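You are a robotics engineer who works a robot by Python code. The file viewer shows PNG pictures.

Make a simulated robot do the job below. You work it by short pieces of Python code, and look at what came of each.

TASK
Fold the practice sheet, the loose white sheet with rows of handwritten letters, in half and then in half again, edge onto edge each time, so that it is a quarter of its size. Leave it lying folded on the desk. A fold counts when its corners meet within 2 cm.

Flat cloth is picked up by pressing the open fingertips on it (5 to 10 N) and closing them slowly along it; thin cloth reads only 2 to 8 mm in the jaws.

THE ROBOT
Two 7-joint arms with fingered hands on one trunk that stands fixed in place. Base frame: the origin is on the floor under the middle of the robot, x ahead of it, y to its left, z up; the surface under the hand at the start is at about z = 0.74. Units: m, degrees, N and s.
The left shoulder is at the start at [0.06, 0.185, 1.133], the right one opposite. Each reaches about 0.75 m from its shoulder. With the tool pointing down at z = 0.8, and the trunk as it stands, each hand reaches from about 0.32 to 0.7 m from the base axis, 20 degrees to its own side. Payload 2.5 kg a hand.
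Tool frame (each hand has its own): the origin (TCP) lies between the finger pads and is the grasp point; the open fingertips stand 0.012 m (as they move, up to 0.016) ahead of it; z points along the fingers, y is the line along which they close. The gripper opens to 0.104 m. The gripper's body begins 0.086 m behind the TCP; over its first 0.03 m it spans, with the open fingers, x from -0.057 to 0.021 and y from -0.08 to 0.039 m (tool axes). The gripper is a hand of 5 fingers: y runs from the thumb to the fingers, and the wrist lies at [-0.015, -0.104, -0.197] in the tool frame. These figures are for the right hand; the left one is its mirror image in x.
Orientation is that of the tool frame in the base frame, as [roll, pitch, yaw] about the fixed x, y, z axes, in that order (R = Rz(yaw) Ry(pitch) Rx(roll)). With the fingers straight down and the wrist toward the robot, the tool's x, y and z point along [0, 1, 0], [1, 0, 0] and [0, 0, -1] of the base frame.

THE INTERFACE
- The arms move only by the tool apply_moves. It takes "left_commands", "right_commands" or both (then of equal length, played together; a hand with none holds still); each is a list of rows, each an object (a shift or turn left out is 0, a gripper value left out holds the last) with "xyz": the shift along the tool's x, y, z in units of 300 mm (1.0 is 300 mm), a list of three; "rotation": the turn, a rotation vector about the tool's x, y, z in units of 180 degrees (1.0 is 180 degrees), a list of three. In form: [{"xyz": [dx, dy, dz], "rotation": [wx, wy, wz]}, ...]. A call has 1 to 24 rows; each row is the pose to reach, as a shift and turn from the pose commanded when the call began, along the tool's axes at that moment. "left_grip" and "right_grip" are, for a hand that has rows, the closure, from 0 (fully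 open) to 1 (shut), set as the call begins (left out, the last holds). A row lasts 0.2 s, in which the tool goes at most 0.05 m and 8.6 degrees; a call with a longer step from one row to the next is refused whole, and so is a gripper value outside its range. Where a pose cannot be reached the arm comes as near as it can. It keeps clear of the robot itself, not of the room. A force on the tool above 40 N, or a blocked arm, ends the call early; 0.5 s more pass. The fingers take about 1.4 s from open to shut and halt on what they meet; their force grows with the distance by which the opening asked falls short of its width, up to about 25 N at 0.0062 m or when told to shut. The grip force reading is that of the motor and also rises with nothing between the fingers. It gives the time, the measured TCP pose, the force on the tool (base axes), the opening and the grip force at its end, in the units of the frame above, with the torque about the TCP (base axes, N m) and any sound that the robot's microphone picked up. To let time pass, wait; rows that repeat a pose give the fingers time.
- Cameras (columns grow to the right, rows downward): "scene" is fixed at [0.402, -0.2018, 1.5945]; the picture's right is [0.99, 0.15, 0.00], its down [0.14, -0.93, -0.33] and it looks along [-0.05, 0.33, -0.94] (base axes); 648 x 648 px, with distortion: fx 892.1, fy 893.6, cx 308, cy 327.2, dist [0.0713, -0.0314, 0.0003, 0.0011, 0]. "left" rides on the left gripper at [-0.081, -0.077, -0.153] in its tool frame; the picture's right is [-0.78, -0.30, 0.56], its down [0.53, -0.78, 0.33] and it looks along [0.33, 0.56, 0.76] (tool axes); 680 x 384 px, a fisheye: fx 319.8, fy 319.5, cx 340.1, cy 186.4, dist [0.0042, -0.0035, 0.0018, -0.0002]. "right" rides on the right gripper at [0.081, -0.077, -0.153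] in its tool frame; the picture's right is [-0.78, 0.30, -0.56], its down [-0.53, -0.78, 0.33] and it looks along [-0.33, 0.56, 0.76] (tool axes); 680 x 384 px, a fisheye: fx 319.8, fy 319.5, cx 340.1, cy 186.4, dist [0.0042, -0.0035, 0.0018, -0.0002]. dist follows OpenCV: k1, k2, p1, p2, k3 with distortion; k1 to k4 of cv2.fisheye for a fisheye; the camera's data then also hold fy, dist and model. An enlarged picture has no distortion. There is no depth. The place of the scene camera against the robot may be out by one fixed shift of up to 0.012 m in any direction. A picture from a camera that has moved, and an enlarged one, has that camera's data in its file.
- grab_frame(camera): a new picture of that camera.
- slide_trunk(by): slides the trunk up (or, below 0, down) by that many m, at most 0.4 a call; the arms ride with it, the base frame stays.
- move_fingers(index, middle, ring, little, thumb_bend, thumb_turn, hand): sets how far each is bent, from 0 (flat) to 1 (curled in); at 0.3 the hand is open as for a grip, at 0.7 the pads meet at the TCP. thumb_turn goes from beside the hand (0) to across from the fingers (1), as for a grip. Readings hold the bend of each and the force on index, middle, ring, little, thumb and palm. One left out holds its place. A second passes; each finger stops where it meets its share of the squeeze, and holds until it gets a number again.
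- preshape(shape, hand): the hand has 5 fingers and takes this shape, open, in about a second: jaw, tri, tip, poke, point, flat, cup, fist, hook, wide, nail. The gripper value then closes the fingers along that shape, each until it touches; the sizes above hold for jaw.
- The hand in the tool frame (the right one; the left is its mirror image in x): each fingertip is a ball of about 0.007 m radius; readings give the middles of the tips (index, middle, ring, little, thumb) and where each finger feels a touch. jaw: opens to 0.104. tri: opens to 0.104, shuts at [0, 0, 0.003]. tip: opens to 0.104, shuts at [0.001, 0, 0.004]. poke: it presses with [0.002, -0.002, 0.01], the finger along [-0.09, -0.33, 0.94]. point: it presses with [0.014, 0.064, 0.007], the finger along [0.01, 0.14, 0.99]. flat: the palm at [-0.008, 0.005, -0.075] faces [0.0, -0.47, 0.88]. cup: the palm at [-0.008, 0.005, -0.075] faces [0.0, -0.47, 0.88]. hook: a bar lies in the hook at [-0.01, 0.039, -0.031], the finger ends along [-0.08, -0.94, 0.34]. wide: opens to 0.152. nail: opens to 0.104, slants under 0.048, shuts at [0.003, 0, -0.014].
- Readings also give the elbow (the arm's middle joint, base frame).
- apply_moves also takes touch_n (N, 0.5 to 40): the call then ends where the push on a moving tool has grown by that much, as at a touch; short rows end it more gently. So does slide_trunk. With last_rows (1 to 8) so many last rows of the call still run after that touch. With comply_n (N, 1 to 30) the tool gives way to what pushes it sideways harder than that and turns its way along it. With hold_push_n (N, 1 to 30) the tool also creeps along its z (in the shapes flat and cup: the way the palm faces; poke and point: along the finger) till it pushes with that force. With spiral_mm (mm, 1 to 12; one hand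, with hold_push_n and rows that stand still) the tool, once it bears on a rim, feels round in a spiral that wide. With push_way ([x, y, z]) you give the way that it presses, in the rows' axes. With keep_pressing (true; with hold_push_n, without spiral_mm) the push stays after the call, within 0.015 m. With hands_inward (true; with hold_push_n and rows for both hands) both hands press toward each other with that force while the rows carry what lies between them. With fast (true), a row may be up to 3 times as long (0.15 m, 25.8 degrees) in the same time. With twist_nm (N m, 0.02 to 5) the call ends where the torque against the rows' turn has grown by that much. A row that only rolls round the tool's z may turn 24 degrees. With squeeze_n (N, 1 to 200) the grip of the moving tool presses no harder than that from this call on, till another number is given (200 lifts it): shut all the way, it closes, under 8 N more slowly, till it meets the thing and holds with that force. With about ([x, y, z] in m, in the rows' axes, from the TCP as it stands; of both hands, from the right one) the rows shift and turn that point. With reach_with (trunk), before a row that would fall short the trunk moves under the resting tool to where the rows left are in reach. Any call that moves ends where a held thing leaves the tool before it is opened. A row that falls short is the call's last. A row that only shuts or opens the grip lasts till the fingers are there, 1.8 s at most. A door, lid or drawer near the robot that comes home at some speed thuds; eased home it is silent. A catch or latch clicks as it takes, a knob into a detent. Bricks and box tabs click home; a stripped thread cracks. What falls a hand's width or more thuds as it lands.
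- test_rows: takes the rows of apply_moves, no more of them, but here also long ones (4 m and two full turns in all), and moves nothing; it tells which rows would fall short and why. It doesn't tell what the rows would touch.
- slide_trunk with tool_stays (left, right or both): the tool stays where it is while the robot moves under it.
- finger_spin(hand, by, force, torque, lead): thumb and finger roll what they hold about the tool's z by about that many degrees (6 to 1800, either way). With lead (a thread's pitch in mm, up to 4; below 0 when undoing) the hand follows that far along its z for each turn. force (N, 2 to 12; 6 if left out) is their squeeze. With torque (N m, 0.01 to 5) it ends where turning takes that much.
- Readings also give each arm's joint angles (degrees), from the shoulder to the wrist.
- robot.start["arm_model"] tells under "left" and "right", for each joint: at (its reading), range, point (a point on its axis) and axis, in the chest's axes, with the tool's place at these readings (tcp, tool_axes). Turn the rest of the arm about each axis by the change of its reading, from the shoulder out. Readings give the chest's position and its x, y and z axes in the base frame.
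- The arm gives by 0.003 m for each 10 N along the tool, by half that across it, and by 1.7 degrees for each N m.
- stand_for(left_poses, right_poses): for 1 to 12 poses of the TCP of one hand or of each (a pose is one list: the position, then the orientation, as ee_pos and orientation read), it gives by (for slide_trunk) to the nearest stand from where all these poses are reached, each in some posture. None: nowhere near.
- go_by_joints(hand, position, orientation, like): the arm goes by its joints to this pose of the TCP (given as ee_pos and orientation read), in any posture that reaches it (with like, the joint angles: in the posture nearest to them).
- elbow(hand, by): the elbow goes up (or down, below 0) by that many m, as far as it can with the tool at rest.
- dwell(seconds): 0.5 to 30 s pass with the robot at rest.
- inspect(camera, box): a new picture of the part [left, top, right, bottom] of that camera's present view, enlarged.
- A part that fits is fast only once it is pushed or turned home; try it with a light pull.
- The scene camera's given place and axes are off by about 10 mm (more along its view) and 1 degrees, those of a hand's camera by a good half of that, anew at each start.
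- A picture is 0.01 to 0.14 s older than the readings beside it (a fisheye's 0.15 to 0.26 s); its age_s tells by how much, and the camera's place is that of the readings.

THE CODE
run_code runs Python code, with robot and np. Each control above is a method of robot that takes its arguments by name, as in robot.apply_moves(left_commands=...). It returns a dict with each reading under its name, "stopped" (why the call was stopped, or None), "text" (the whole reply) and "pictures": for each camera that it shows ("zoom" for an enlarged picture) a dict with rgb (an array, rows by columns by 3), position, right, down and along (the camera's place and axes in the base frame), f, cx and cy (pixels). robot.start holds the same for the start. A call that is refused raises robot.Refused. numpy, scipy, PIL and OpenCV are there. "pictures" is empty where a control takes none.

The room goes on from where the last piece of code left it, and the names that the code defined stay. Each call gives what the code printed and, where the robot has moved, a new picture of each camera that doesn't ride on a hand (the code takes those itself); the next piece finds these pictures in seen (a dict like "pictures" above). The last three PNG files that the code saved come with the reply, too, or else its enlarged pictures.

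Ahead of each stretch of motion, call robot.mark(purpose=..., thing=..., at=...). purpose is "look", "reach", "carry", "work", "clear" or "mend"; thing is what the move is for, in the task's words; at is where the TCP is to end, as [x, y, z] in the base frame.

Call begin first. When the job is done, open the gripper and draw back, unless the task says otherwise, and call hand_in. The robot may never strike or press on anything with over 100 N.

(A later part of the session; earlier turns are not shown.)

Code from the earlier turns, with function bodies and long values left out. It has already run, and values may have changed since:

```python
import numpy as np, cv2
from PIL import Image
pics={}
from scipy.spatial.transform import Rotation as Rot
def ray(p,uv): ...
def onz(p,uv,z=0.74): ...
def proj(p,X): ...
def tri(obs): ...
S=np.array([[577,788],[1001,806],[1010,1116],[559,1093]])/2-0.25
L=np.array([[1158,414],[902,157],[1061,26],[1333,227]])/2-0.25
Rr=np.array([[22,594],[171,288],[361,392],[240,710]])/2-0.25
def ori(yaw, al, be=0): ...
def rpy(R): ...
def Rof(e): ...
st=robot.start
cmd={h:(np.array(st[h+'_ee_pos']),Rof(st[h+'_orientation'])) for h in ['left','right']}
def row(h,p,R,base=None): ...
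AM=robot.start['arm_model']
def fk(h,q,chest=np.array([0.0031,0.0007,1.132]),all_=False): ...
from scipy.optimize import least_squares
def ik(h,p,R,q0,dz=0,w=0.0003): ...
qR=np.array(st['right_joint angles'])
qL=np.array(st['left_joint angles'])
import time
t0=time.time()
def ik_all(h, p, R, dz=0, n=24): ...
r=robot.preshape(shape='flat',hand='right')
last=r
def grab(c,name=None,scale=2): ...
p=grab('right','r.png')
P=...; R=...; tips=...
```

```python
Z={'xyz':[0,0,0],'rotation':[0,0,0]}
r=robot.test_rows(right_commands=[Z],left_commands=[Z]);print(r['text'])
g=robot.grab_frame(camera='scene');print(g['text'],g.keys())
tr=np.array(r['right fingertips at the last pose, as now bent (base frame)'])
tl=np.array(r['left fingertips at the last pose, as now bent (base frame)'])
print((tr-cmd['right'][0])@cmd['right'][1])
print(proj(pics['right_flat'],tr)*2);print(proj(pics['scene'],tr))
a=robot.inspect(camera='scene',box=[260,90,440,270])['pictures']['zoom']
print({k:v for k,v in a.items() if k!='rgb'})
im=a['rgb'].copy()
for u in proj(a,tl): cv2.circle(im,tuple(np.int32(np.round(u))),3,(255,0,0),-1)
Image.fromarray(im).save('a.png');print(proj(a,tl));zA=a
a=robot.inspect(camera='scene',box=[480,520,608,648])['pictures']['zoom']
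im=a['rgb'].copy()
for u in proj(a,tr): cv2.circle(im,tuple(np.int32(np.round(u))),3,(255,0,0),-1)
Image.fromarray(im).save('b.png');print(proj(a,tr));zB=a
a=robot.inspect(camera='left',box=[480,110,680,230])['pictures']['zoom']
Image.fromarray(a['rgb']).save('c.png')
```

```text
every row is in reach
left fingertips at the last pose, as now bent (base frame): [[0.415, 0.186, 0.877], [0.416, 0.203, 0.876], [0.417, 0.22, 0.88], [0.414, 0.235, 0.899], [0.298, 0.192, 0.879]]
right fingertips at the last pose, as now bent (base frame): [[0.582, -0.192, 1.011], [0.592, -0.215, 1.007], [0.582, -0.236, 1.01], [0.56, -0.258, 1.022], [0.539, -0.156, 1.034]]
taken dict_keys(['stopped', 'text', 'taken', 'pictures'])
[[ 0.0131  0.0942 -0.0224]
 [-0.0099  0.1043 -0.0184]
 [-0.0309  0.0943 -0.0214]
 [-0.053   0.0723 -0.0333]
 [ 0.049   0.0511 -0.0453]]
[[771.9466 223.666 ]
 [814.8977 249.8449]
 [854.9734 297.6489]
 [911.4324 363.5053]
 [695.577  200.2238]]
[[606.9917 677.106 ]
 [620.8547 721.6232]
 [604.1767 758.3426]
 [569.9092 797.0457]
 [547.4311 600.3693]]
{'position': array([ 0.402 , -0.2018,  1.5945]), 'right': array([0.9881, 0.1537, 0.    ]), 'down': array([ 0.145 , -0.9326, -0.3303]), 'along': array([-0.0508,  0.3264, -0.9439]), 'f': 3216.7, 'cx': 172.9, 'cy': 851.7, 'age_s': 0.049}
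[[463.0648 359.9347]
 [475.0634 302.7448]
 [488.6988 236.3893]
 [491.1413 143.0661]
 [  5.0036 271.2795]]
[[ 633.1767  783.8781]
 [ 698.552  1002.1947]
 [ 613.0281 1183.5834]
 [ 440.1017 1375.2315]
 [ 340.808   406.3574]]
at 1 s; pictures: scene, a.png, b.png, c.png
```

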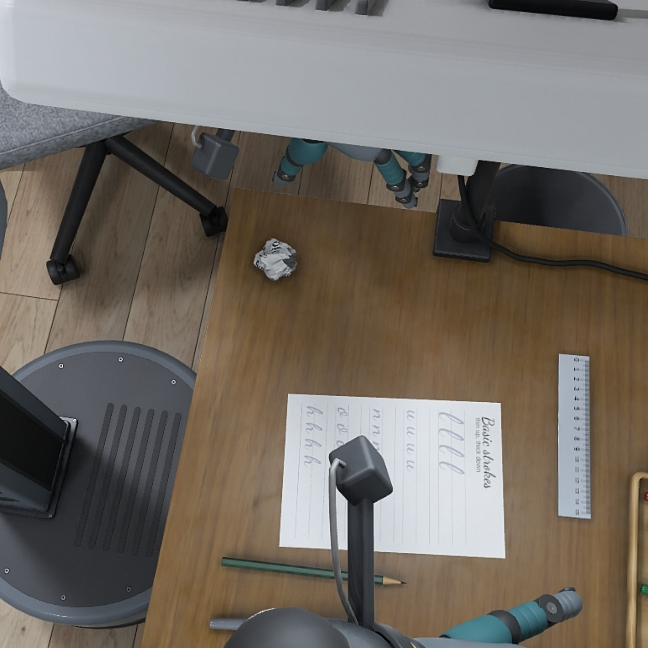

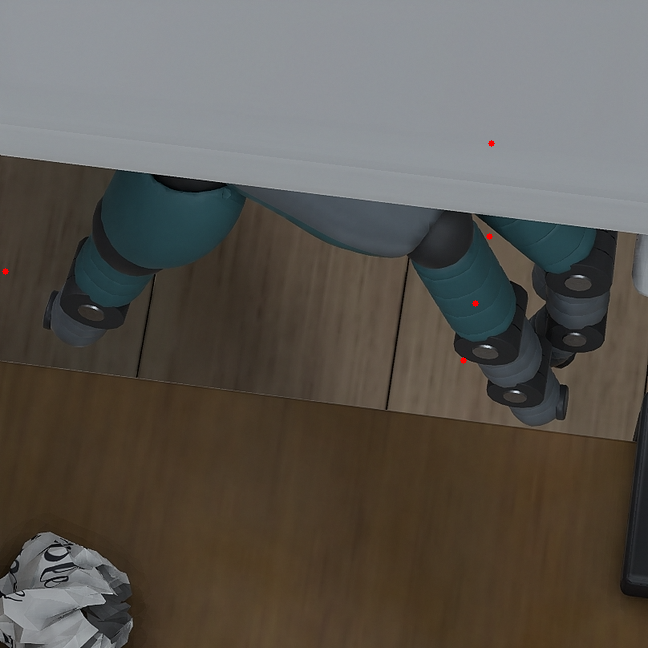

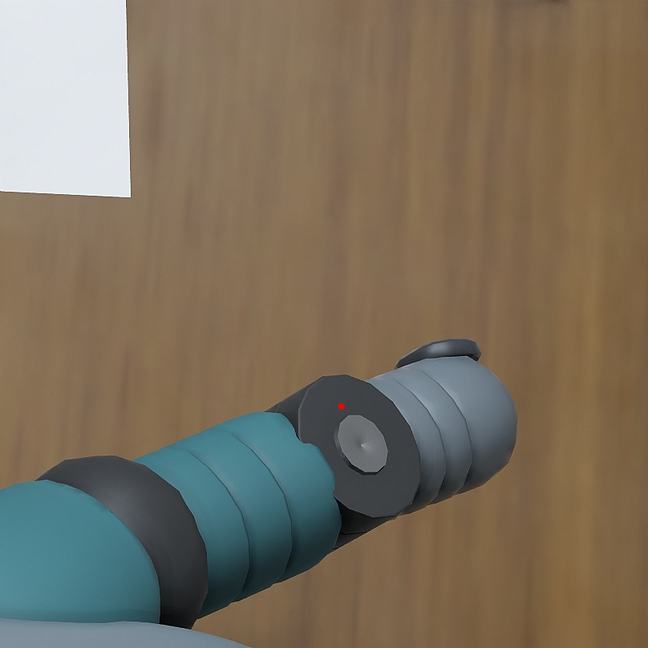

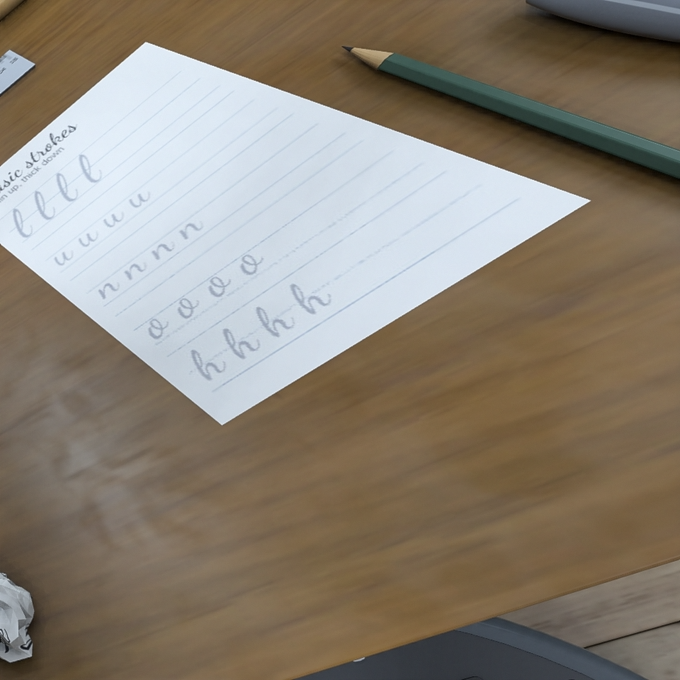

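```python
from scipy.spatial.transform import Slerp, RotationSpline
from scipy.interpolate import CubicSpline, PchipInterpolator
TF=np.array([[0.012, 0.0955, -0.022], [-0.0117, 0.1042, -0.0184], [-0.0321, 0.0952, -0.021], [-0.0525, 0.0724, -0.0327], [0.0474, 0.0524, -0.0451]])
def flatpose(tip,yaw,al=10,be=0,k=1):
    R=ori(yaw,al,be);return np.array(tip)-R@TF[k],R
def path(ways,n=None,vmax=0.035,wmax=7.0,ease=True):
    # ways: list of (p,R) incl. the start; returns n poses on a smooth curve
    P=np.array([w[0] for w in ways]);Rs=Rot.from_matrix(np.array([w[1] for w in ways]))
    d=np.array([max(np.linalg.norm(P[i+1]-P[i])/vmax,np.degrees((Rs[i].inv()*Rs[i+1]).magnitude())/wmax,1e-3) for i in range(len(P)-1)])
    s=np.r_[0,np.cumsum(d)]
    if n is None: n=max(1,int(np.ceil(s[-1]*(1.15 if ease else 1))))
    u=np.arange(1,n+1)/n
    if ease: u=0.7*u+0.3*(0.5-0.5*np.cos(np.pi*u))
    t=np.clip(u*s[-1],0,s[-1])
    pp=PchipInterpolator(s,P)(t) if len(P)>2 else P[0]+(P[1]-P[0])*u[:,None]
    rr=(RotationSpline(s,Rs)(t) if len(P)>2 else Slerp(s,Rs)(t)).as_matrix()
    return list(zip(pp,rr))
def rows(h,poses): return [row(h,p,R) for p,R in poses]
def test(**kw):
    r=robot.test_rows(**{h+'_commands':rows(h,v) for h,v in kw.items()});print(r['text']);return r
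def simik(h,poses,q,dz=0):
    for p,R in poses:
        q,e,ea,pts=ik(h,p,R,q,dz,w=0.001);print(np.round(p,3),np.round(q),round(e*1000,1),round(ea,1),np.round(pts[3],2))
    return q
LOG=[]
def brief(r,hs=('left','right')):
    print('t',r['clock'],'stopped',r['stopped'])
    for h in hs:
        print(h,r[h+'_ee_pos'],r[h+'_orientation'],'F',r[h+'_wrist_force'],'T',r[h+'_wrist_torque'],'w',r[h+'_width'],'g',r[h+'_grip_force'],'ff',r[h+'_finger forces'],'q',r[h+'_joint angles'])
    extra=[l for l in r['text'].split('\n') if not l.startswith(('left_','right_','clock','chest axes','trunk'))]
    print(extra)
def meas(r,h): return np.array(r[h+'_ee_pos']),Rof(r[h+'_orientation'])
def tipsw(r,h):
    P,R=meas(r,h);return P+np.array(r[h+'_fingertips'])@R.T
def move(left=None,right=None,**kw):
    global last
    a={}
    if left is not None: a['left_commands']=rows('left',left)
    if right is not None: a['right_commands']=rows('right',right)
    r=robot.apply_moves(**a,**kw);last=r;LOG.append(r)
    for h,v in (('left',left),('right',right)):
        if v is None: continue
        if r['stopped'] or 'hold_push_n' in kw or np.linalg.norm(meas(r,h)[0]-v[-1][0])>0.004: cmd[h]=meas(r,h)
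        else: cmd[h]=(np.array(v[-1][0]),v[-1][1])
    brief(r);return r
cmd['right']=meas(last,'right');cmd['left']=meas(last,'left')
hov=flatpose([0.533,-0.073,0.79],96.5,10,0)
pth=path([cmd['right'],hov]);print(len(pth))
q=simik('right',pth,qR)
test(right=pth)
end=flatpose([0.405,-0.024,0.747],90,10,0)
test(right=pth+path([hov,end]))
```

```text
16
[ 0.49  -0.203  0.978] [  59.   50.  -39.  111. -126.   91. -142.] 0.0 0.0 [ 0.23 -0.38  1.05]
[ 0.492 -0.201  0.966] [  56.   51.  -39.  110. -124.   86. -148.] 0.0 0.0 [ 0.22 -0.39  1.05]
[ 0.495 -0.2    0.952] [  53.   52.  -38.  108. -122.   81. -154.] 0.0 0.0 [ 0.21 -0.39  1.04]
[ 0.498 -0.198  0.937] [  51.   52.  -38.  106. -119.   76. -162.] 0.0 0.0 [ 0.21 -0.39  1.03]
[ 0.501 -0.196  0.922] [  49.   52.  -38.  102. -115.   71. -172.] 0.0 0.0 [ 0.2  -0.39  1.03]
[ 0.504 -0.193  0.905] [  79.   62.  -84.  100.  -99.   47. -172.] 3.0 1.8 [ 0.2  -0.41  1.11]
[ 0.507 -0.191  0.889] [ 106.   57. -123.  101.  -92.   28. -172.] 8.9 5.8 [ 0.22 -0.4   1.16]
[ 0.51  -0.189  0.871] [ 115.   50. -143.  101.  -91.   12. -172.] 14.6 9.8 [ 0.23 -0.38  1.2 ]
[ 0.514 -0.187  0.854] [ 113.   47. -147.  100.  -95.    5. -172.] 19.7 13.3 [ 0.24 -0.37  1.19]
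[ 0.517 -0.184  0.837] [ 109.   45. -147.   98. -102.    0. -172.] 24.4 16.5 [ 0.25 -0.37  1.18]
[ 0.52  -0.182  0.821] [  97.   35. -147.   61. -164.  -46. -108.] 6.3 4.6 [ 0.29 -0.33  1.14]
[ 0.523 -0.18   0.805] [  91.   30. -147.   49. -164.  -56. -111.] 4.2 3.2 [ 0.3  -0.31  1.12]
[ 0.526 -0.178  0.791] [  85.   25. -147.   35. -164.  -66. -113.] 2.6 1.9 [ 0.31 -0.29  1.09]
[ 0.528 -0.176  0.777] [  76.   18. -147.   15. -164.  -78. -114.] 0.2 0.3 [ 0.31 -0.26  1.05]
[ 0.531 -0.175  0.765] [  72.   16. -147.    8. -164.  -81. -117.] 7.0 2.3 [ 0.3  -0.25  1.04]
[ 0.533 -0.173  0.754] [  70.   15. -147.    7. -164.  -82. -121.] 13.3 4.4 [ 0.3  -0.24  1.03]
right hand would fall short: row 6, 7, 8, 9, 10, 11, 12, 13, 14, 15, 16 (row 6: joint 7 at its end (1 is at the shoulder); short by 0.006 m and 3.0 degrees; the last pose is in reach with the trunk moved by -0.1 m; with reach_with the robot looks for a place from which the rows are in reach)
right fingertips at the last pose, as now bent (base frame): [[0.509, -0.085, 0.792], [0.531, -0.071, 0.79], [0.553, -0.079, 0.791], [0.578, -0.1, 0.799], [0.479, -0.135, 0.807]]
right hand would fall short: row 6, 7, 8, 9, 10, 11, 12, 13, 14, 15, 16, 17, 18, 19, 20, 21, 22 (row 6: joint 7 at its end (1 is at the shoulder); short by 0.006 m and 3.0 degrees; another posture of the arm reaches the last pose; with reach_with the robot looks for a place from which the rows are in reach)
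right fingertips at the last pose, as now bent (base frame): [[0.38, -0.033, 0.749], [0.403, -0.023, 0.747], [0.424, -0.033, 0.748], [0.446, -0.057, 0.756], [0.344, -0.08, 0.764]]
at 1 s; pictures: scene
```

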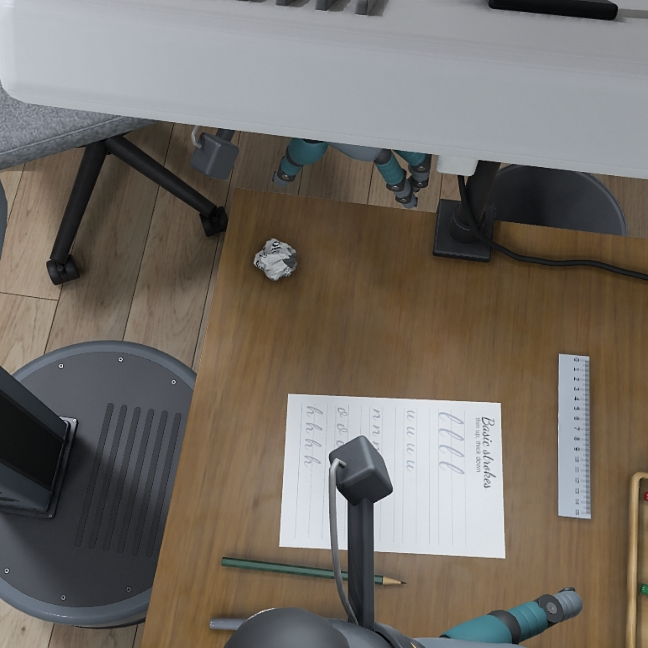

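```python
hov=flatpose([0.533,-0.075,0.82],75,10,0)
sol=sorted(ik_all('right',hov[0],hov[1],n=40),key=lambda a:-a[2])
for q,el,m in sol: print(np.round(q),np.round(el,2),round(m))
qR=np.array(last['right_joint angles'])
def sweep(h,q0,q1,n=11):
    for u in np.linspace(0,1,n):
        P,R,pts=fk(h,q0+(q1-q0)*u,all_=True)
        print(round(u,1),'tcp',np.round(P,3),'tip',np.round(P+R@TF[1],2),'cam',np.round(P+R@np.array([0.081,-0.077,-0.153]),2),'wr',np.round(pts[5],2),'el',np.round(pts[3],2))
q1,e,ea,pts=ik('right',hov[0],hov[1],np.array([50,40,-50,70,40,-60,-20.]),w=0.001);print(q1,e)
sweep('right',qR,q1)
```

```text
[ 59.  45. -74.  64. -59.  56. 102.] [ 0.24 -0.36  1.03] 59
[ 51.  43. -59.  64. -70.  61. 105.] [ 0.23 -0.36  1.01] 54
[ 70.  46. -94.  64. -43.  49.  96.] [ 0.25 -0.37  1.06] 53
[ 48.  42. -53.  64. -75.  64. 106.] [ 0.23 -0.35  1.  ] 51
[ 48.  41. -51.  64. -76.  64. 106.] [ 0.23 -0.35  1.  ] 51
[ 46.  40. -48.  64. -78.  66. 107.] [ 0.23 -0.35  0.99] 49
[ 46.  40. -47.  64. 101. -66. -73.] [ 0.22 -0.35  0.99] 49
[ 44.  39. -44.  64. -81.  68. 107.] [ 0.22 -0.34  0.99] 47
[ 42.  37. -37.  64.  94. -71. -73.] [ 0.22 -0.34  0.98] 44
[ 41.  35. -34.  64. -89.  73. 107.] [ 0.22 -0.33  0.97] 42
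[ 40.  34. -30.  64. -92.  75. 107.] [ 0.22 -0.33  0.97] 40
[ 39.  33. -28.  64. -94.  76. 107.] [ 0.22 -0.32  0.96] 39
[  77.   45. -109.   64.  -29.   46.   89.] [ 0.26 -0.36  1.08] 38
[ 37.  30. -21.  64.  81. -80. -73.] [ 0.22 -0.31  0.95] 35
[ 37.  29. -21.  64.  80. -80. -73.] [ 0.22 -0.31  0.95] 35
[ 37.  28. -18.  64.  78. -81. -73.] [ 0.22 -0.31  0.95] 34
[ 36.  27. -17.  64.  77. -82. -74.] [ 0.22 -0.3   0.95] 33
[ 36.  26. -14.  64.  75. -84. -74.] [ 0.22 -0.3   0.95] 31
[  35.   17.    0.   64. -119.   92.  103.] [ 0.22 -0.26  0.93] 23
[  74.   46. -102.   64.  144.  -47.  -88.] [ 0.25 -0.36  1.07] 20
[  85.  -11.  124.   64.  -65.  -89. -138.] [ 0.33 -0.15  1.1 ] 12
[  90.   39. -135.   64.   -0.   43.   73.] [ 0.28 -0.34  1.12] 12
[ 91.  -5. 140.  64. 100.  80.  39.] [ 0.33 -0.17  1.12] 7
[  94.   -2.  146.   64.  -85.  -76. -141.] [ 0.33 -0.18  1.13] 1
[ 94.  -2. 146.  64.  94.  76.  39.] [ 0.33 -0.19  1.13] 1
[ 94.  -2. 147.  64.  93.  76.  39.] [ 0.33 -0.19  1.14] 0
[  94.   35. -147.   64. -164.  -44. -116.] [ 0.29 -0.33  1.13] 0
[  94.   35. -147.   64. -164.  -44. -116.] [ 0.29 -0.33  1.13] 0
[  94.   35. -147.   64. -164.  -44. -116.] [ 0.29 -0.33  1.13] 0
[  94.   35. -147.   64. -164.  -44. -116.] [ 0.29 -0.33  1.13] 0
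[  94.   35. -147.   64. -164.  -44. -116.] [ 0.29 -0.33  1.13] 0
[  94.   35. -147.   64. -164.  -44. -116.] [ 0.29 -0.33  1.13] 0
[ 39.0957  33.0467 -28.5458  64.6582  86.5661 -75.5263 -72.4792] 0.0001780323461751769
0.0 tcp [ 0.485 -0.203  0.991] tip [ 0.59 -0.21  1.01] cam [ 0.41 -0.12  1.14] wr [ 0.38 -0.22  1.19] el [ 0.23 -0.38  1.06]
0.1 tcp [ 0.474 -0.105  1.002] tip [ 0.58 -0.11  1.  ] cam [ 0.41 -0.12  1.18] wr [ 0.4  -0.23  1.17] el [ 0.23 -0.37  1.05]
0.2 tcp [ 0.464 -0.038  1.064] tip [ 0.57 -0.04  1.05] cam [ 0.43 -0.14  1.22] wr [ 0.41 -0.23  1.16] el [ 0.23 -0.37  1.04]
0.3 tcp [ 0.482 -0.026  1.151] tip [ 0.58 -0.02  1.11] cam [ 0.47 -0.2   1.23] wr [ 0.43 -0.24  1.14] el [ 0.23 -0.36  1.03]
0.4 tcp [ 0.535 -0.073  1.218] tip [ 0.62 -0.05  1.16] cam [ 0.51 -0.26  1.2 ] wr [ 0.44 -0.25  1.12] el [ 0.23 -0.36  1.02]
0.5 tcp [ 0.609 -0.158  1.224] tip [ 0.68 -0.11  1.16] cam [ 0.54 -0.31  1.14] wr [ 0.46 -0.26  1.1 ] el [ 0.23 -0.35  1.01]
0.6 tcp [ 0.671 -0.244  1.154] tip [ 0.72 -0.17  1.09] cam [ 0.55 -0.34  1.04] wr [ 0.46 -0.27  1.07] el [ 0.23 -0.35  1.  ]
0.7 tcp [ 0.694 -0.293  1.03 ] tip [ 0.73 -0.2   0.99] cam [ 0.52 -0.33  0.96] wr [ 0.47 -0.28  1.05] el [ 0.23 -0.34  0.99]
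0.8 tcp [ 0.663 -0.287  0.898] tip [ 0.69 -0.19  0.89] cam [ 0.47 -0.29  0.91] wr [ 0.48 -0.29  1.02] el [ 0.23 -0.34  0.98]
0.9 tcp [ 0.588 -0.235  0.807] tip [ 0.62 -0.13  0.82] cam [ 0.43 -0.26  0.9 ] wr [ 0.48 -0.3   0.99] el [ 0.22 -0.33  0.97]
1.0 tcp [ 0.496 -0.168  0.784] tip [ 0.53 -0.07  0.82] cam [ 0.39 -0.25  0.92] wr [ 0.47 -0.3   0.96] el [ 0.22 -0.32  0.96]
at 1 s; pictures: none, as the robot has not moved
```

```python
hov=flatpose([0.533,-0.075,0.81],75,10,0)
q1,e,ea,pts=ik('right',hov[0],hov[1],np.array([51,43,-59,64,-70,61,105.]),w=0.001);print(q1,e)
sweep('right',qR,q1)
for tip,yaw in [([0.533,-0.073,0.747],75),([0.40,-0.04,0.747],60),([0.31,0.0,0.747],80),([0.31,0.08,0.747],80),([0.32,-0.02,0.747],20),([0.32,-0.02,0.747],10),([0.34,0.0,0.747],110)]:
    p,R=flatpose(tip,yaw,10)
    q,e,ea,pts=ik('right',p,R,q1,w=0.001);print(tip,yaw,np.round(q),round(e*1000,1),round(ea,1),np.round(pts[3],2))
```

```text
[ 50.4652  42.0739 -58.9539  62.7115 -69.8258  60.7933 103.378 ] 1.1779478704535462e-05
0.0 tcp [ 0.485 -0.203  0.991] tip [ 0.59 -0.21  1.01] cam [ 0.41 -0.12  1.14] wr [ 0.38 -0.22  1.19] el [ 0.23 -0.38  1.06]
0.1 tcp [ 0.491 -0.175  0.971] tip [ 0.59 -0.22  0.97] cam [ 0.45 -0.13  1.15] wr [ 0.4  -0.22  1.17] el [ 0.23 -0.38  1.05]
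0.2 tcp [ 0.5   -0.155  0.955] tip [ 0.57 -0.23  0.92] cam [ 0.5  -0.16  1.14] wr [ 0.42 -0.23  1.15] el [ 0.23 -0.37  1.05]
0.3 tcp [ 0.513 -0.142  0.94 ] tip [ 0.54 -0.22  0.88] cam [ 0.54 -0.2   1.12] wr [ 0.43 -0.24  1.13] el [ 0.23 -0.37  1.04]
0.4 tcp [ 0.526 -0.14   0.922] tip [ 0.51 -0.2   0.84] cam [ 0.55 -0.25  1.08] wr [ 0.45 -0.24  1.1 ] el [ 0.23 -0.37  1.04]
0.5 tcp [ 0.537 -0.145  0.899] tip [ 0.48 -0.18  0.82] cam [ 0.54 -0.29  1.02] wr [ 0.46 -0.25  1.08] el [ 0.23 -0.37  1.03]
0.6 tcp [ 0.54  -0.154  0.872] tip [ 0.46 -0.14  0.81] cam [ 0.51 -0.31  0.97] wr [ 0.47 -0.26  1.05] el [ 0.23 -0.36  1.03]
0.7 tcp [ 0.536 -0.164  0.842] tip [ 0.45 -0.11  0.81] cam [ 0.47 -0.32  0.93] wr [ 0.47 -0.27  1.03] el [ 0.23 -0.36  1.02]
0.8 tcp [ 0.524 -0.17   0.813] tip [ 0.47 -0.08  0.81] cam [ 0.43 -0.3   0.91] wr [ 0.48 -0.28  1.  ] el [ 0.23 -0.36  1.02]
0.9 tcp [ 0.509 -0.171  0.79 ] tip [ 0.49 -0.07  0.82] cam [ 0.4  -0.28  0.9 ] wr [ 0.48 -0.29  0.98] el [ 0.23 -0.35  1.01]
1.0 tcp [ 0.496 -0.168  0.774] tip [ 0.53 -0.07  0.81] cam [ 0.39 -0.25  0.91] wr [ 0.47 -0.3   0.95] el [ 0.23 -0.35  1.01]
[0.533, -0.073, 0.747] 75 [ 47.  34. -58.  48. -68.  60.  91.] 0.2 0.0 [ 0.24 -0.32  0.98]
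[0.4, -0.04, 0.747] 60 [  12.   58.  -51.  108. -108.   28.  146.] 0.5 0.3 [ 0.11 -0.4   0.98]
[0.31, 0.0, 0.747] 80 [ 23.  61. -69. 111. -92.  29. 124.] 0.3 0.2 [ 0.13 -0.41  1.  ]
[0.31, 0.08, 0.747] 80 [  15.   43.  -57.  112. -118.   42.  143.] 0.4 0.2 [ 0.12 -0.36  0.93]
[0.32, -0.02, 0.747] 20 [ -6.  42. -74. 129. -38. -65.  69.] 0.4 0.2 [ 0.04 -0.35  0.92]
[0.32, -0.02, 0.747] 10 [-19.  29. -64. 126. -46. -68.  65.] 0.4 0.2 [-0.01 -0.3   0.9 ]
[0.34, 0.0, 0.747] 110 [ 42.  39. -67.  75. -73.  68.  86.] 0.0 0.0 [ 0.21 -0.34  0.97]
at 1 s; pictures: none, as the robot has not moved
```

```python
hov=flatpose([0.528,-0.078,0.80],82,7,0)
q1,e,ea,pts=ik('right',hov[0],hov[1],np.array([51,43,-59,64,-70,61,105.]),w=0.001);print(q1,e)
robot.mark(purpose='reach',thing='practice sheet',at=list(map(float,hov[0])))
r=robot.go_by_joints(hand='right',position=list(map(float,hov[0])),orientation=list(map(float,rpy(hov[1]))),like=list(map(float,q1)))
last=r;LOG.append(r);brief(r);cmd['right']=hov
print(tipsw(r,'right'))
time.sleep(0.4)
pics['r1']=grab('right','r.png');pics['l1']=grab('left','l.png');pics['s1']=grab('scene')
r1=r
```

```text
[ 55.1642  36.7653 -60.6021  51.6377 -70.7192  69.0342  95.1457] 0.00013650242419410103
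t 6.8 stopped None
left [0.3569, 0.1915, 0.8796] [-179.8, -0.1, 89.9] F [0.0, 0.8, -0.1] T [0.02, -0.01, 0.02] w 0.1037 g 0.0 ff [0.1, 0.0, 0.0, 0.0, 0.0, 0.0] q [6.0, 32.5, -6.4, 144.3, 24.5, -105.0, 30.5]
right [0.5042, -0.1765, 0.7692] [173.0, 0.0, 172.4] F [0.1, 0.0, -0.3] T [0.0, -0.01, 0.02] w 0.0 g 0.1 ff [0.1, 0.0, 0.0, 0.0, 0.1, 0.1] q [54.9, 37.6, -60.6, 53.4, -70.8, 68.7, 95.7]
['chest position: [0.0033, 0.0007, 1.1324]']
[[ 0.5037 -0.0855  0.8011]
 [ 0.5278 -0.076   0.8003]
 [ 0.5478 -0.0881  0.8048]
 [ 0.5673 -0.1141  0.8142]
 [ 0.4692 -0.1214  0.8233]]
at 7 s; pictures: scene, r.png, l.png
```

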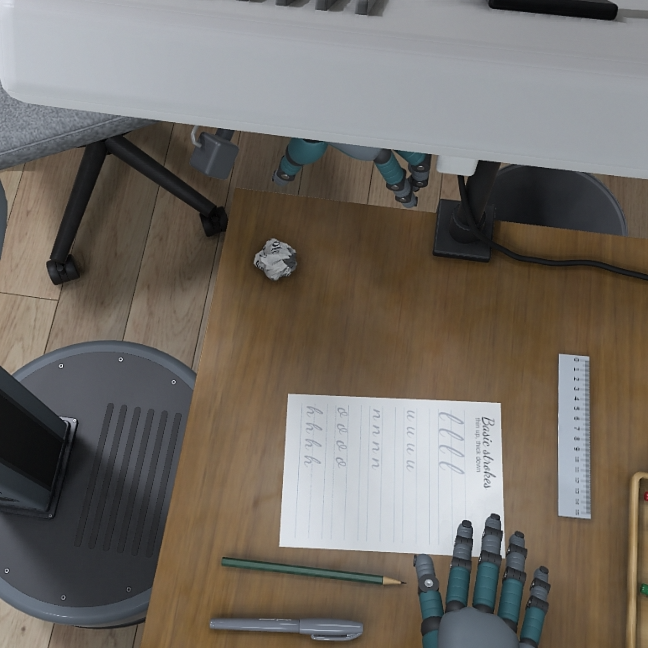

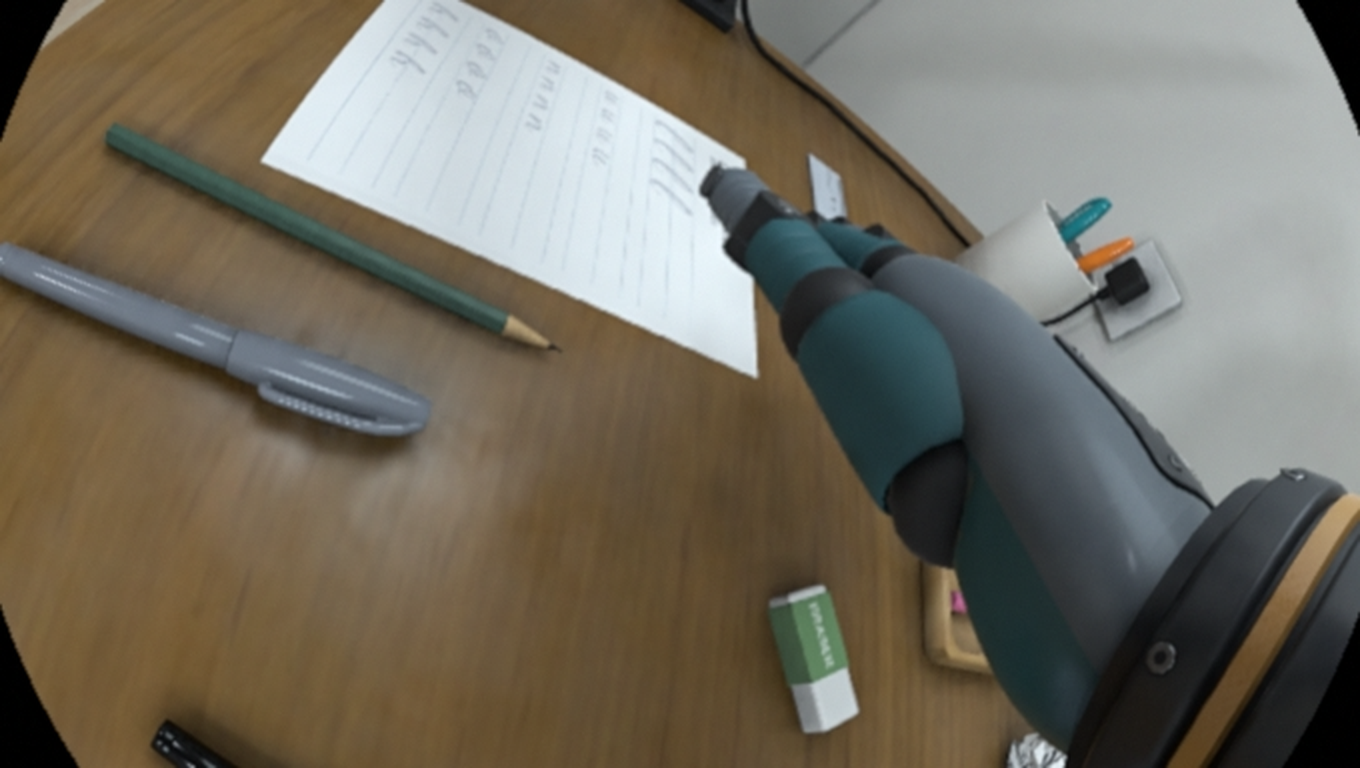

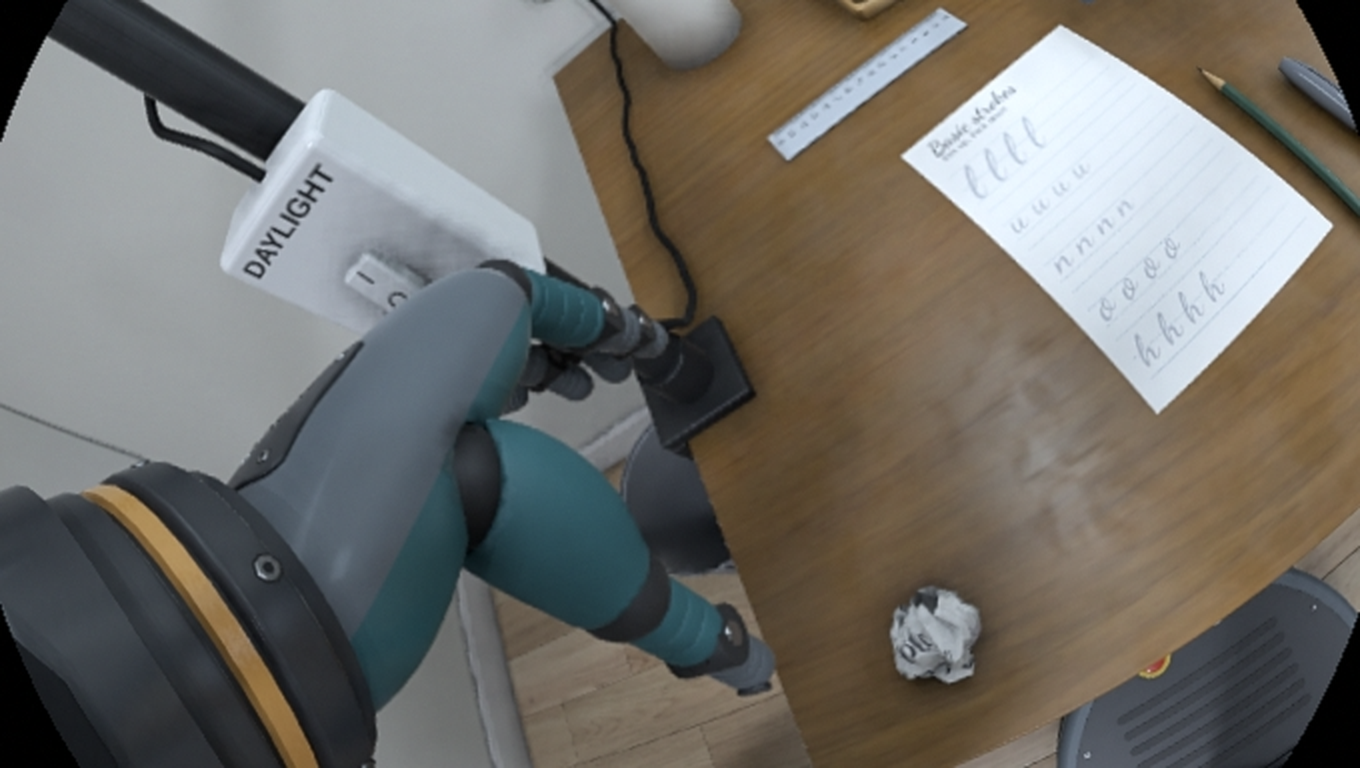

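```python
def zoom(c,box,name=None):
    a=robot.inspect(camera=c,box=[int(b) for b in box])['pictures']['zoom']
    if name: Image.fromarray(a['rgb']).save(name)
    return a
zC=zoom('scene',[410,490,560,640],'a.png')
print(proj(zC,tipsw(r1,'right')))
zD=zoom('right',[320,40,440,160],'b.png');print({k:v for k,v in zD.items() if k!='rgb'});print(proj(zD,tipsw(r1,'right')))
zE=zoom('left',[240,120,420,384],'c.png');print(proj(zE,tipsw(r1,'left')))
```

```text
[[148.8972 136.0211]
 [271.7673 107.9963]
 [369.7223 181.4797]
 [467.8569 325.4449]
 [-31.9823 279.9584]]
{'position': array([ 0.4104, -0.2596,  0.9124]), 'right': array([0.7998, 0.1195, 0.5882]), 'down': array([ 0.4308, -0.7967, -0.4239]), 'along': array([ 0.418 ,  0.5924, -0.6887]), 'f': 1588.7, 'cx': 116.6, 'cy': 811.9, 'age_s': 0.18}
[[334.4979 438.9821]
 [453.6923 486.2317]
 [573.9303 594.9053]
 [732.8976 763.2056]
 [221.8224 366.8603]]
[[335.3285 115.1648]
 [294.8903 141.3016]
 [247.7673 163.3728]
 [171.9309 177.6132]
 [457.34   527.6884]]
at 7 s; pictures: a.png, b.png, c.png
```

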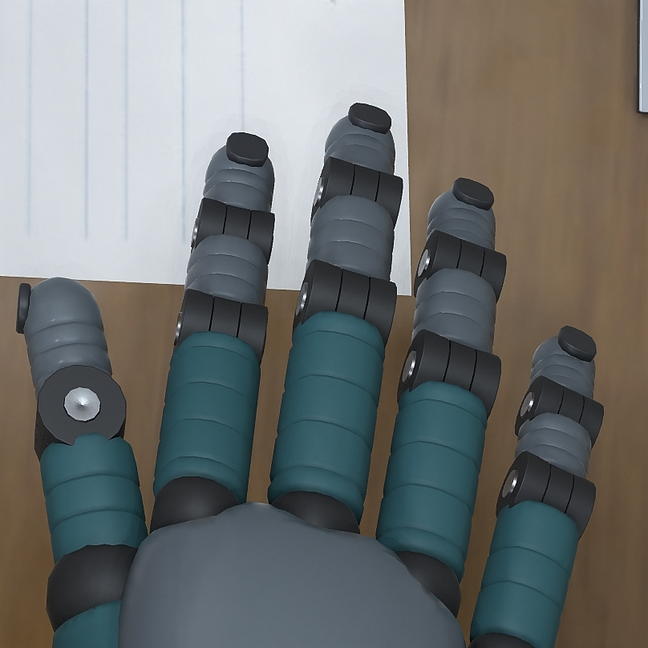

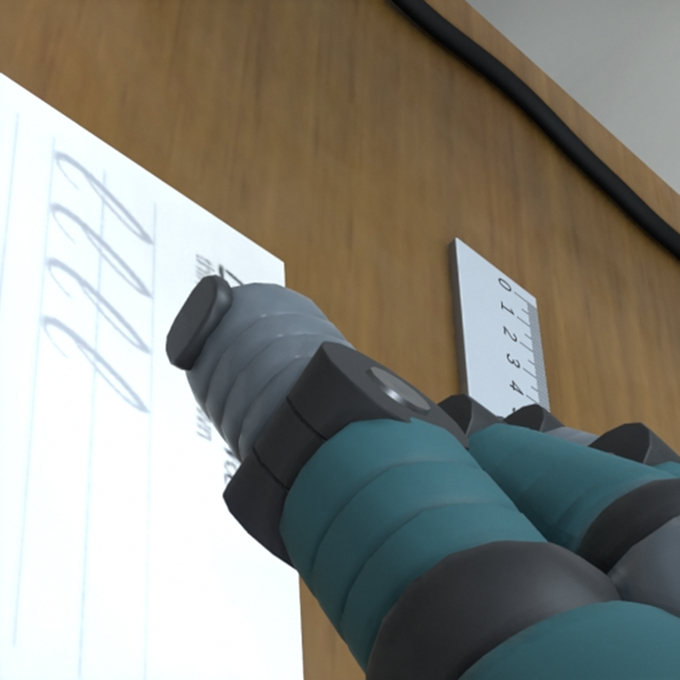

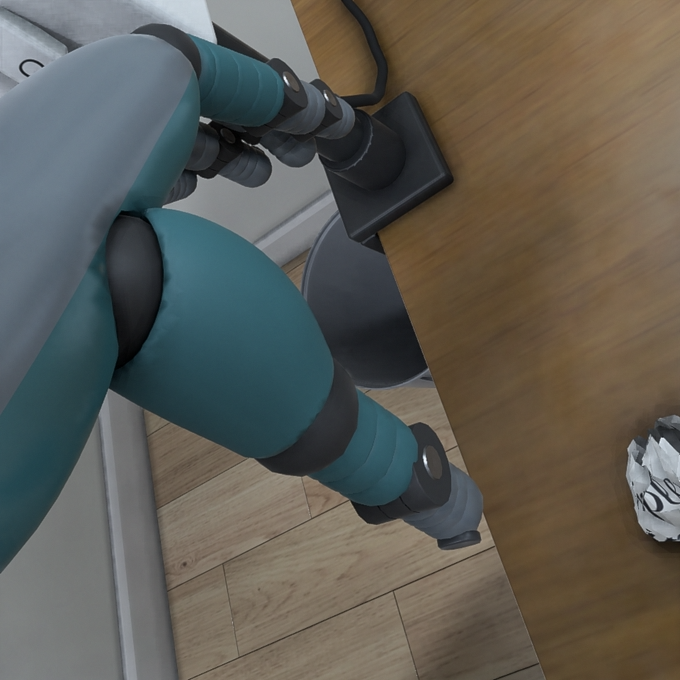

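```python
from scipy.ndimage import map_coordinates, gaussian_filter
def edgepts(p,A,B,n=25,half=5,lo=0.05,hi=0.95,ch=2):
    # subpixel points of the strongest edge near the projected 3D segment AB
    g=gaussian_filter(p['rgb'][:,:,ch].astype(float),0.7);out=[]
    for t in np.linspace(lo,hi,n):
        u=proj(p,[A+(B-A)*t,A+(B-A)*(t+0.01)]);d=u[1]-u[0];d/=np.linalg.norm(d);nn=np.array([-d[1],d[0]])
        s=np.arange(-half,half+.01,0.25);xy=u[0]+s[:,None]*nn
        if xy.min()<2 or xy[:,0].max()>g.shape[1]-3 or xy[:,1].max()>g.shape[0]-3: continue
        v=map_coordinates(g,[xy[:,1],xy[:,0]],order=3,prefilter=False);gr=np.abs(np.gradient(v))
        k=gr.argmax()
        if k<3 or k>len(s)-4 or gr[k]<4: continue
        w=gr[k-3:k+4];out.append(u[0]+nn*(s[k-3:k+4]@w/w.sum()))
    return np.array(out)
CORR={c:np.zeros(6) for c in ['scene','left','right']}
def cor(p,c,x=None):
    x=CORR[c] if x is None else x
    M=np.stack([p['right'],p['down'],p['along']],1)
    u,_,vt=np.linalg.svd(M);M=u@vt
    q=dict(p);q['position']=np.array(p['position'])+M@x[:3];M2=M@Rot.from_rotvec(x[3:]).as_matrix()
    q['right'],q['down'],q['along']=M2[:,0],M2[:,1],M2[:,2];return q
def sheet(s):
    cx,cy,th,z,Lx,Ly=s;u=np.array([np.cos(th),np.sin(th),0]);v=np.array([-u[1],u[0],0]);c=np.array([cx,cy,z])
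    return np.array([c-u*Lx/2+v*Ly/2,c+u*Lx/2+v*Ly/2,c+u*Lx/2-v*Ly/2,c-u*Lx/2-v*Ly/2])
EO=[]
for c,p,u in [('scene',pics['scene'],S),('left',pics['left'],L),('right',pics['right_flat'],Rr)]:
    C=onz(p,u)
    for i in range(4):
        e=edgepts(p,C[i],C[(i+1)%4],half=4)
        EO.append((c,p,i,e))
p=pics['r1'];C=onz(p,np.array([[440,-30],[745,159],[757,377],[262,161]])/2-.25)
C[0]=C[1]+C[3]-C[2]
EO+=[('right',p,2,edgepts(p,C[2],C[3])),('right',p,3,edgepts(p,C[3],C[0],hi=0.6,half=7)),('right',p,0,edgepts(p,C[0],C[1],lo=0.2,hi=0.8,half=7)),('right',p,1,edgepts(p,C[1],C[2],lo=0.7,hi=0.97))]
print([len(e[3]) for e in EO])
tR=tipsw(r1,'right');tL=tipsw(r1,'left');tL0=tipsw(st,'left');tR0=tipsw(st,'right')
KO=[('scene',zC,tR,np.array([[239,170],[360,142],[461,215],[563,362],[61,313]]),0.001),
    ('scene',zA,tL0[[0,4]],np.array([[535,400],[76,320]]),0.0012),
    ('scene',zB,tr[[4]],np.array([[457,420]]),0.002),
    ('right',zD,tR[[4]],np.array([[256,352]]),0.0015),
    ('right',pics['right'],tR0[[0,1,4]],np.array([[722,333],[760,360],[624,683]])/2-.25,0.0015),
    ('left',zE,tL[[0,1,2,3,4]],np.array([[334,118],[296,147],[252,168],[178,182],[455,508]]),0.0015)]
FO=[[('scene',pics['scene'],np.array([812,1166])/2-.25),('left',pics['left'],np.array([1198,67])/2-.25),('right',pics['right'],np.array([344,545])/2-.25),('right',pics['r1'],np.array([563,351])/2-.25)],
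    [('scene',pics['scene'],np.array([1118,708])/2-.25),('left',pics['left'],np.array([788,160])/2-.25),('right',pics['right'],np.array([162,186])/2-.25),('right',zD,np.array([456,238]))]]
F0=np.array([[0.465,-0.13,0.744],[0.59,0.11,0.742]])
ZP=[0.74,0.004]
def resid(x):
    cs={'scene':x[0:6],'left':x[6:12],'right':x[12:18]};s=x[18:24];F=x[24:].reshape(-1,3);C=sheet(s);R=[]
    for c,p,i,e in EO:
        if len(e)==0: continue
        P=onz(cor(p,c,cs[c]),e,s[3]);d=C[(i+1)%4]-C[i];d/=np.linalg.norm(d)
        R.append(np.cross(P-C[i],d)[:,2]/0.0008/np.sqrt(len(e)/3))
    for c,p,X,uv,sg in KO:
        q=cor(p,c,cs[c]);R.append((np.cross(X-q['position'],ray(q,uv))/sg).ravel())
    for X,ob in zip(F,FO):
        for c,p,uv in ob:
            q=cor(p,c,cs[c]);R.append(np.cross(X-q['position'],ray(q,uv)[0])/0.0012)
    R.append(x[0:6]/[.012,.012,.015,.015,.015,.015]);R.append(x[6:12]/[.004,.004,.006,.009,.009,.009]);R.append(x[12:18]/[.004,.004,.006,.009,.009,.009])
    R.append(np.array([(s[3]-ZP[0])/ZP[1],(s[4]-.21)/.002,(s[5]-.148)/.002]))
    return np.concatenate(R)
x0=np.r_[np.zeros(18),0.44,-0.032,0.11,0.74,0.21,0.148,F0.ravel()]
sol=least_squares(resid,x0,loss='soft_l1');x=sol.x
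print(sol.cost,len(sol.fun),np.abs(sol.fun).max());print(x[:18].reshape(3,6));print(x[18:24],x[24:]);print(sheet(x[18:24]))
print(np.sqrt(np.diag(np.linalg.inv(sol.jac.T@sol.jac)))[18:24])
CORR={'scene':x[0:6],'left':x[6:12],'right':x[12:18]};xBA=x
sc=cor(pics['scene'],'scene')
print('desk',onz(sc,np.array([[471,377],[283,1290],[1290,474]])/2,x[21]))
print('pencil',onz(sc,np.array([[445,1123],[811,1166]])/2,0.744));print('ball',onz(sc,np.array([[550,519]])/2,0.757))
print('pen',onz(sc,[[210,624],[362,629]],0.746));print('lamp',onz(sc,np.array([[866,510],[980,522],[880,400],[935,455]])/2,0.748))
```

```text
[25, 25, 21, 25, 25, 25, 25, 25, 25, 25, 25, 25, 25, 25, 23, 25]
12.143372075480599 490 1.802461162278932
[[-0.0039  0.006  -0.0066  0.0177 -0.0178  0.0039]
 [-0.0011 -0.     -0.0108  0.0055  0.0069  0.0026]
 [-0.0038  0.0007  0.0038  0.0018  0.0057  0.0059]]
[ 0.4376 -0.0338  0.1089  0.7411  0.2098  0.1483] [ 0.4618 -0.133   0.7451  0.5869  0.109   0.7431]
[[ 0.3253  0.0286  0.7411]
 [ 0.5338  0.0513  0.7411]
 [ 0.55   -0.0961  0.7411]
 [ 0.3414 -0.1188  0.7411]]
[0.0005 0.0006 0.0039 0.0012 0.0005 0.0004]
desk [[ 0.2314  0.2478  0.7411]
 [ 0.2335 -0.2224  0.7411]
 [ 0.6671  0.2528  0.7411]]
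pencil [[ 0.2922 -0.1407  0.744 ]
 [ 0.4619 -0.1333  0.744 ]]
ball [[0.2902 0.1638 0.757 ]]
pen [[ 0.2917 -0.1959  0.746 ]
 [ 0.4278 -0.1788  0.746 ]]
lamp [[0.4514 0.1971 0.748 ]
 [0.5103 0.1989 0.748 ]
 [0.4517 0.2622 0.748 ]
 [0.4836 0.234  0.748 ]]
at 7 s; pictures: none, as the robot has not moved
```

```python
TF=np.array(r1['right_fingertips'])
p1=flatpose([0.5355,-0.0845,0.757],82,7);p2=flatpose([0.5355,-0.0845,0.740],82,7)
pth=path([cmd['right'],p1],n=2,ease=False)+path([p1,p2],n=9,ease=False)
test(right=pth)
robot.mark(purpose='reach',thing='practice sheet',at=list(map(float,flatpose([0.5355,-0.0845,0.747],82,7)[0])))
r=move(right=pth,touch_n=2.5)
print(tipsw(r,'right'));print(r['text'])
```

```text
every row is in reach
right fingertips at the last pose, as now bent (base frame): [[0.512, -0.093, 0.741], [0.535, -0.084, 0.741], [0.556, -0.097, 0.745], [0.575, -0.123, 0.755], [0.476, -0.13, 0.762]]
t 10.8 stopped stopped in row 11 (right hand): the force on the tool changed by as much as was asked; the commanded pose now lies on the row's line, as far along as the tool got
left [0.3571, 0.1917, 0.8795] [-179.7, -0.1, 90.0] F [0.0, 0.6, -0.2] T [0.01, 0.02, 0.01] w 0.1037 g 0.1 ff [0.0, 0.1, 0.0, 0.1, 0.1, 0.0] q [6.0, 32.5, -6.4, 144.3, 24.5, -105.0, 30.5]
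right [0.5131, -0.1838, 0.7135] [172.8, 0.0, 172.4] F [-0.1, 0.2, 1.3] T [0.11, -0.06, 0.0] w 0.0 g 0.1 ff [0.1, 0.1, 0.0, 0.0, 0.0, 0.0] q [56.0, 24.9, -59.6, 24.9, -69.0, 71.5, 77.3]
["right joints allow a turn about the tool's z of: [40.0, 0.0]", 'chest position: [0.0034, 0.0008, 1.1324]', "stopped in row 11 (right hand): the force on the tool changed by as much as was asked; the commanded pose now lies on the row's line, as far along as the tool got"]
[[ 0.5137 -0.092   0.7487]
 [ 0.5381 -0.0827  0.7469]
 [ 0.5567 -0.0956  0.7495]
 [ 0.5762 -0.1215  0.7587]
 [ 0.4801 -0.1286  0.767 ]]
clock: 10.8
left_ee_pos: [0.3571, 0.1917, 0.8795]
left_orientation: [-179.7, -0.1, 90.0]
left_wrist_force: [0.0, 0.6, -0.2]
left_wrist_torque: [0.01, 0.02, 0.01]
left_width: 0.1037
left_grip_force: 0.1
left_shape: jaw
left_bend: [0.3, 0.3, 0.3, 0.3, 0.3, 0.97]
left_finger forces: [0.0, 0.1, 0.0, 0.1, 0.1, 0.0]
left_fingertips: [[-0.006, 0.0573, 0.0028], [0.0109, 0.0592, 0.0038], [0.0276, 0.0599, -0.0002], [0.043, 0.0571, -0.0187], [-0.0004, -0.0589, 0.0018]]
left_joint angles: [6.0, 32.5, -6.4, 144.3, 24.5, -105.0, 30.5]
left_elbow: [0.1048, 0.3291, 0.9057]
right_ee_pos: [0.5131, -0.1838, 0.7135]
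right_orientation: [172.8, 0.0, 172.4]
right_wrist_force: [-0.1, 0.2, 1.3]
right_wrist_torque: [0.11, -0.06, 0.0]
right_width: 0.0
right_grip_force: 0.1
right_shape: flat
right_bend: [0.0, 0.0, 0.01, 0.0, 0.7, 0.0]
right_finger forces: [0.1, 0.1, 0.0, 0.0, 0.0, 0.0]
right_fingertips: [[0.0116, 0.0948, -0.0235], [-0.0114, 0.1069, -0.0202], [-0.0315, 0.097, -0.024], [-0.0543, 0.0752, -0.0361], [0.04, 0.0567, -0.0468]]
right_joint angles: [56.0, 24.9, -59.6, 24.9, -69.0, 71.5, 77.3]
right_elbow: [0.2757, -0.2822, 1.0008]
right joints allow a turn about the tool's z of: [40.0, 0.0]
trunk travel left (down, up): [-0.688, 0.162]
chest position: [0.0034, 0.0008, 1.1324]
chest axes: [[1.0, 0.0, -0.0033], [0.0, 1.0, 0.0], [0.0033, 0.0, 1.0]]
stopped in row 11 (right hand): the force on the tool changed by as much as was asked; the commanded pose now lies on the row's line, as far along as the tool got
at 11 s; pictures: scene
```

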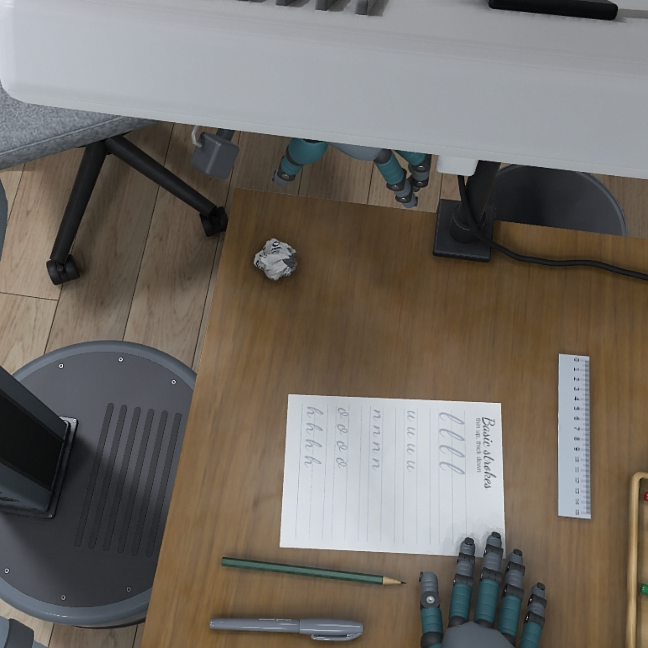

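```python
def rigid(pose,c0,c1,dyaw,dz=0):
    Q=Rot.from_euler('z',dyaw,degrees=True).as_matrix()
    c0=np.array([c0[0],c0[1],0]);c1=np.array([c1[0],c1[1],dz])
    return Q@(pose[0]-c0)+c1,Q@pose[1]
H0=(cmd['right'][0].copy(),cmd['right'][1].copy())
C0=sheet(xBA[18:24]);nm0=(C0[0]+C0[3])/2;print(nm0)
H1=rigid(H0,nm0,[0.2005,0.03],-11.24,-0.002)
print(H1[0],rpy(H1[1]))
a=(H0[0]+[0,0,-0.002],H0[1])
full=path([a,H1],n=12,ease=False)
pth=[a]+full[:3]
test(right=[a]+full)
robot.mark(purpose='work',thing='practice sheet',at=list(map(float,H1[0])))
r=move(right=pth);print(tipsw(r,'right'))
time.sleep(0.3)
grab('right','r.png');grab('left','l.png');
```

```text
[ 0.3334 -0.0451  0.7411]
[ 0.3497 -0.141   0.7115] [172.8    0.   161.16]
every row is in reach
right fingertips at the last pose, as now bent (base frame): [[0.368, -0.051, 0.746], [0.392, -0.047, 0.744], [0.409, -0.063, 0.747], [0.423, -0.093, 0.757], [0.327, -0.08, 0.765]]
t 12.1 stopped None
left [0.357, 0.1916, 0.8796] [-179.7, -0.1, 89.9] F [-0.4, -0.4, -0.2] T [0.0, -0.01, 0.02] w 0.1037 g 0.1 ff [0.1, 0.0, 0.0, 0.0, 0.0, 0.0] q [6.0, 32.5, -6.5, 144.2, 24.5, -105.0, 30.5]
right [0.4683, -0.1735, 0.7129] [173.1, 0.2, 169.4] F [0.3, -0.2, 1.7] T [0.1, -0.02, 0.01] w 0.0 g 0.1 ff [0.0, 0.0, 0.0, 0.1, 0.1, 0.1] q [45.3, 40.1, -60.7, 59.3, -70.7, 59.0, 94.8]
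["right joints allow a turn about the tool's z of: [30.0, -30.0]", 'chest position: [0.0029, 0.0007, 1.1324]']
[[ 0.4734 -0.0802  0.7476]
 [ 0.4987 -0.0725  0.7468]
 [ 0.5163 -0.0875  0.7485]
 [ 0.5345 -0.1143  0.758 ]
 [ 0.4381 -0.1163  0.766 ]]
at 12 s; pictures: scene, r.png, l.png
```

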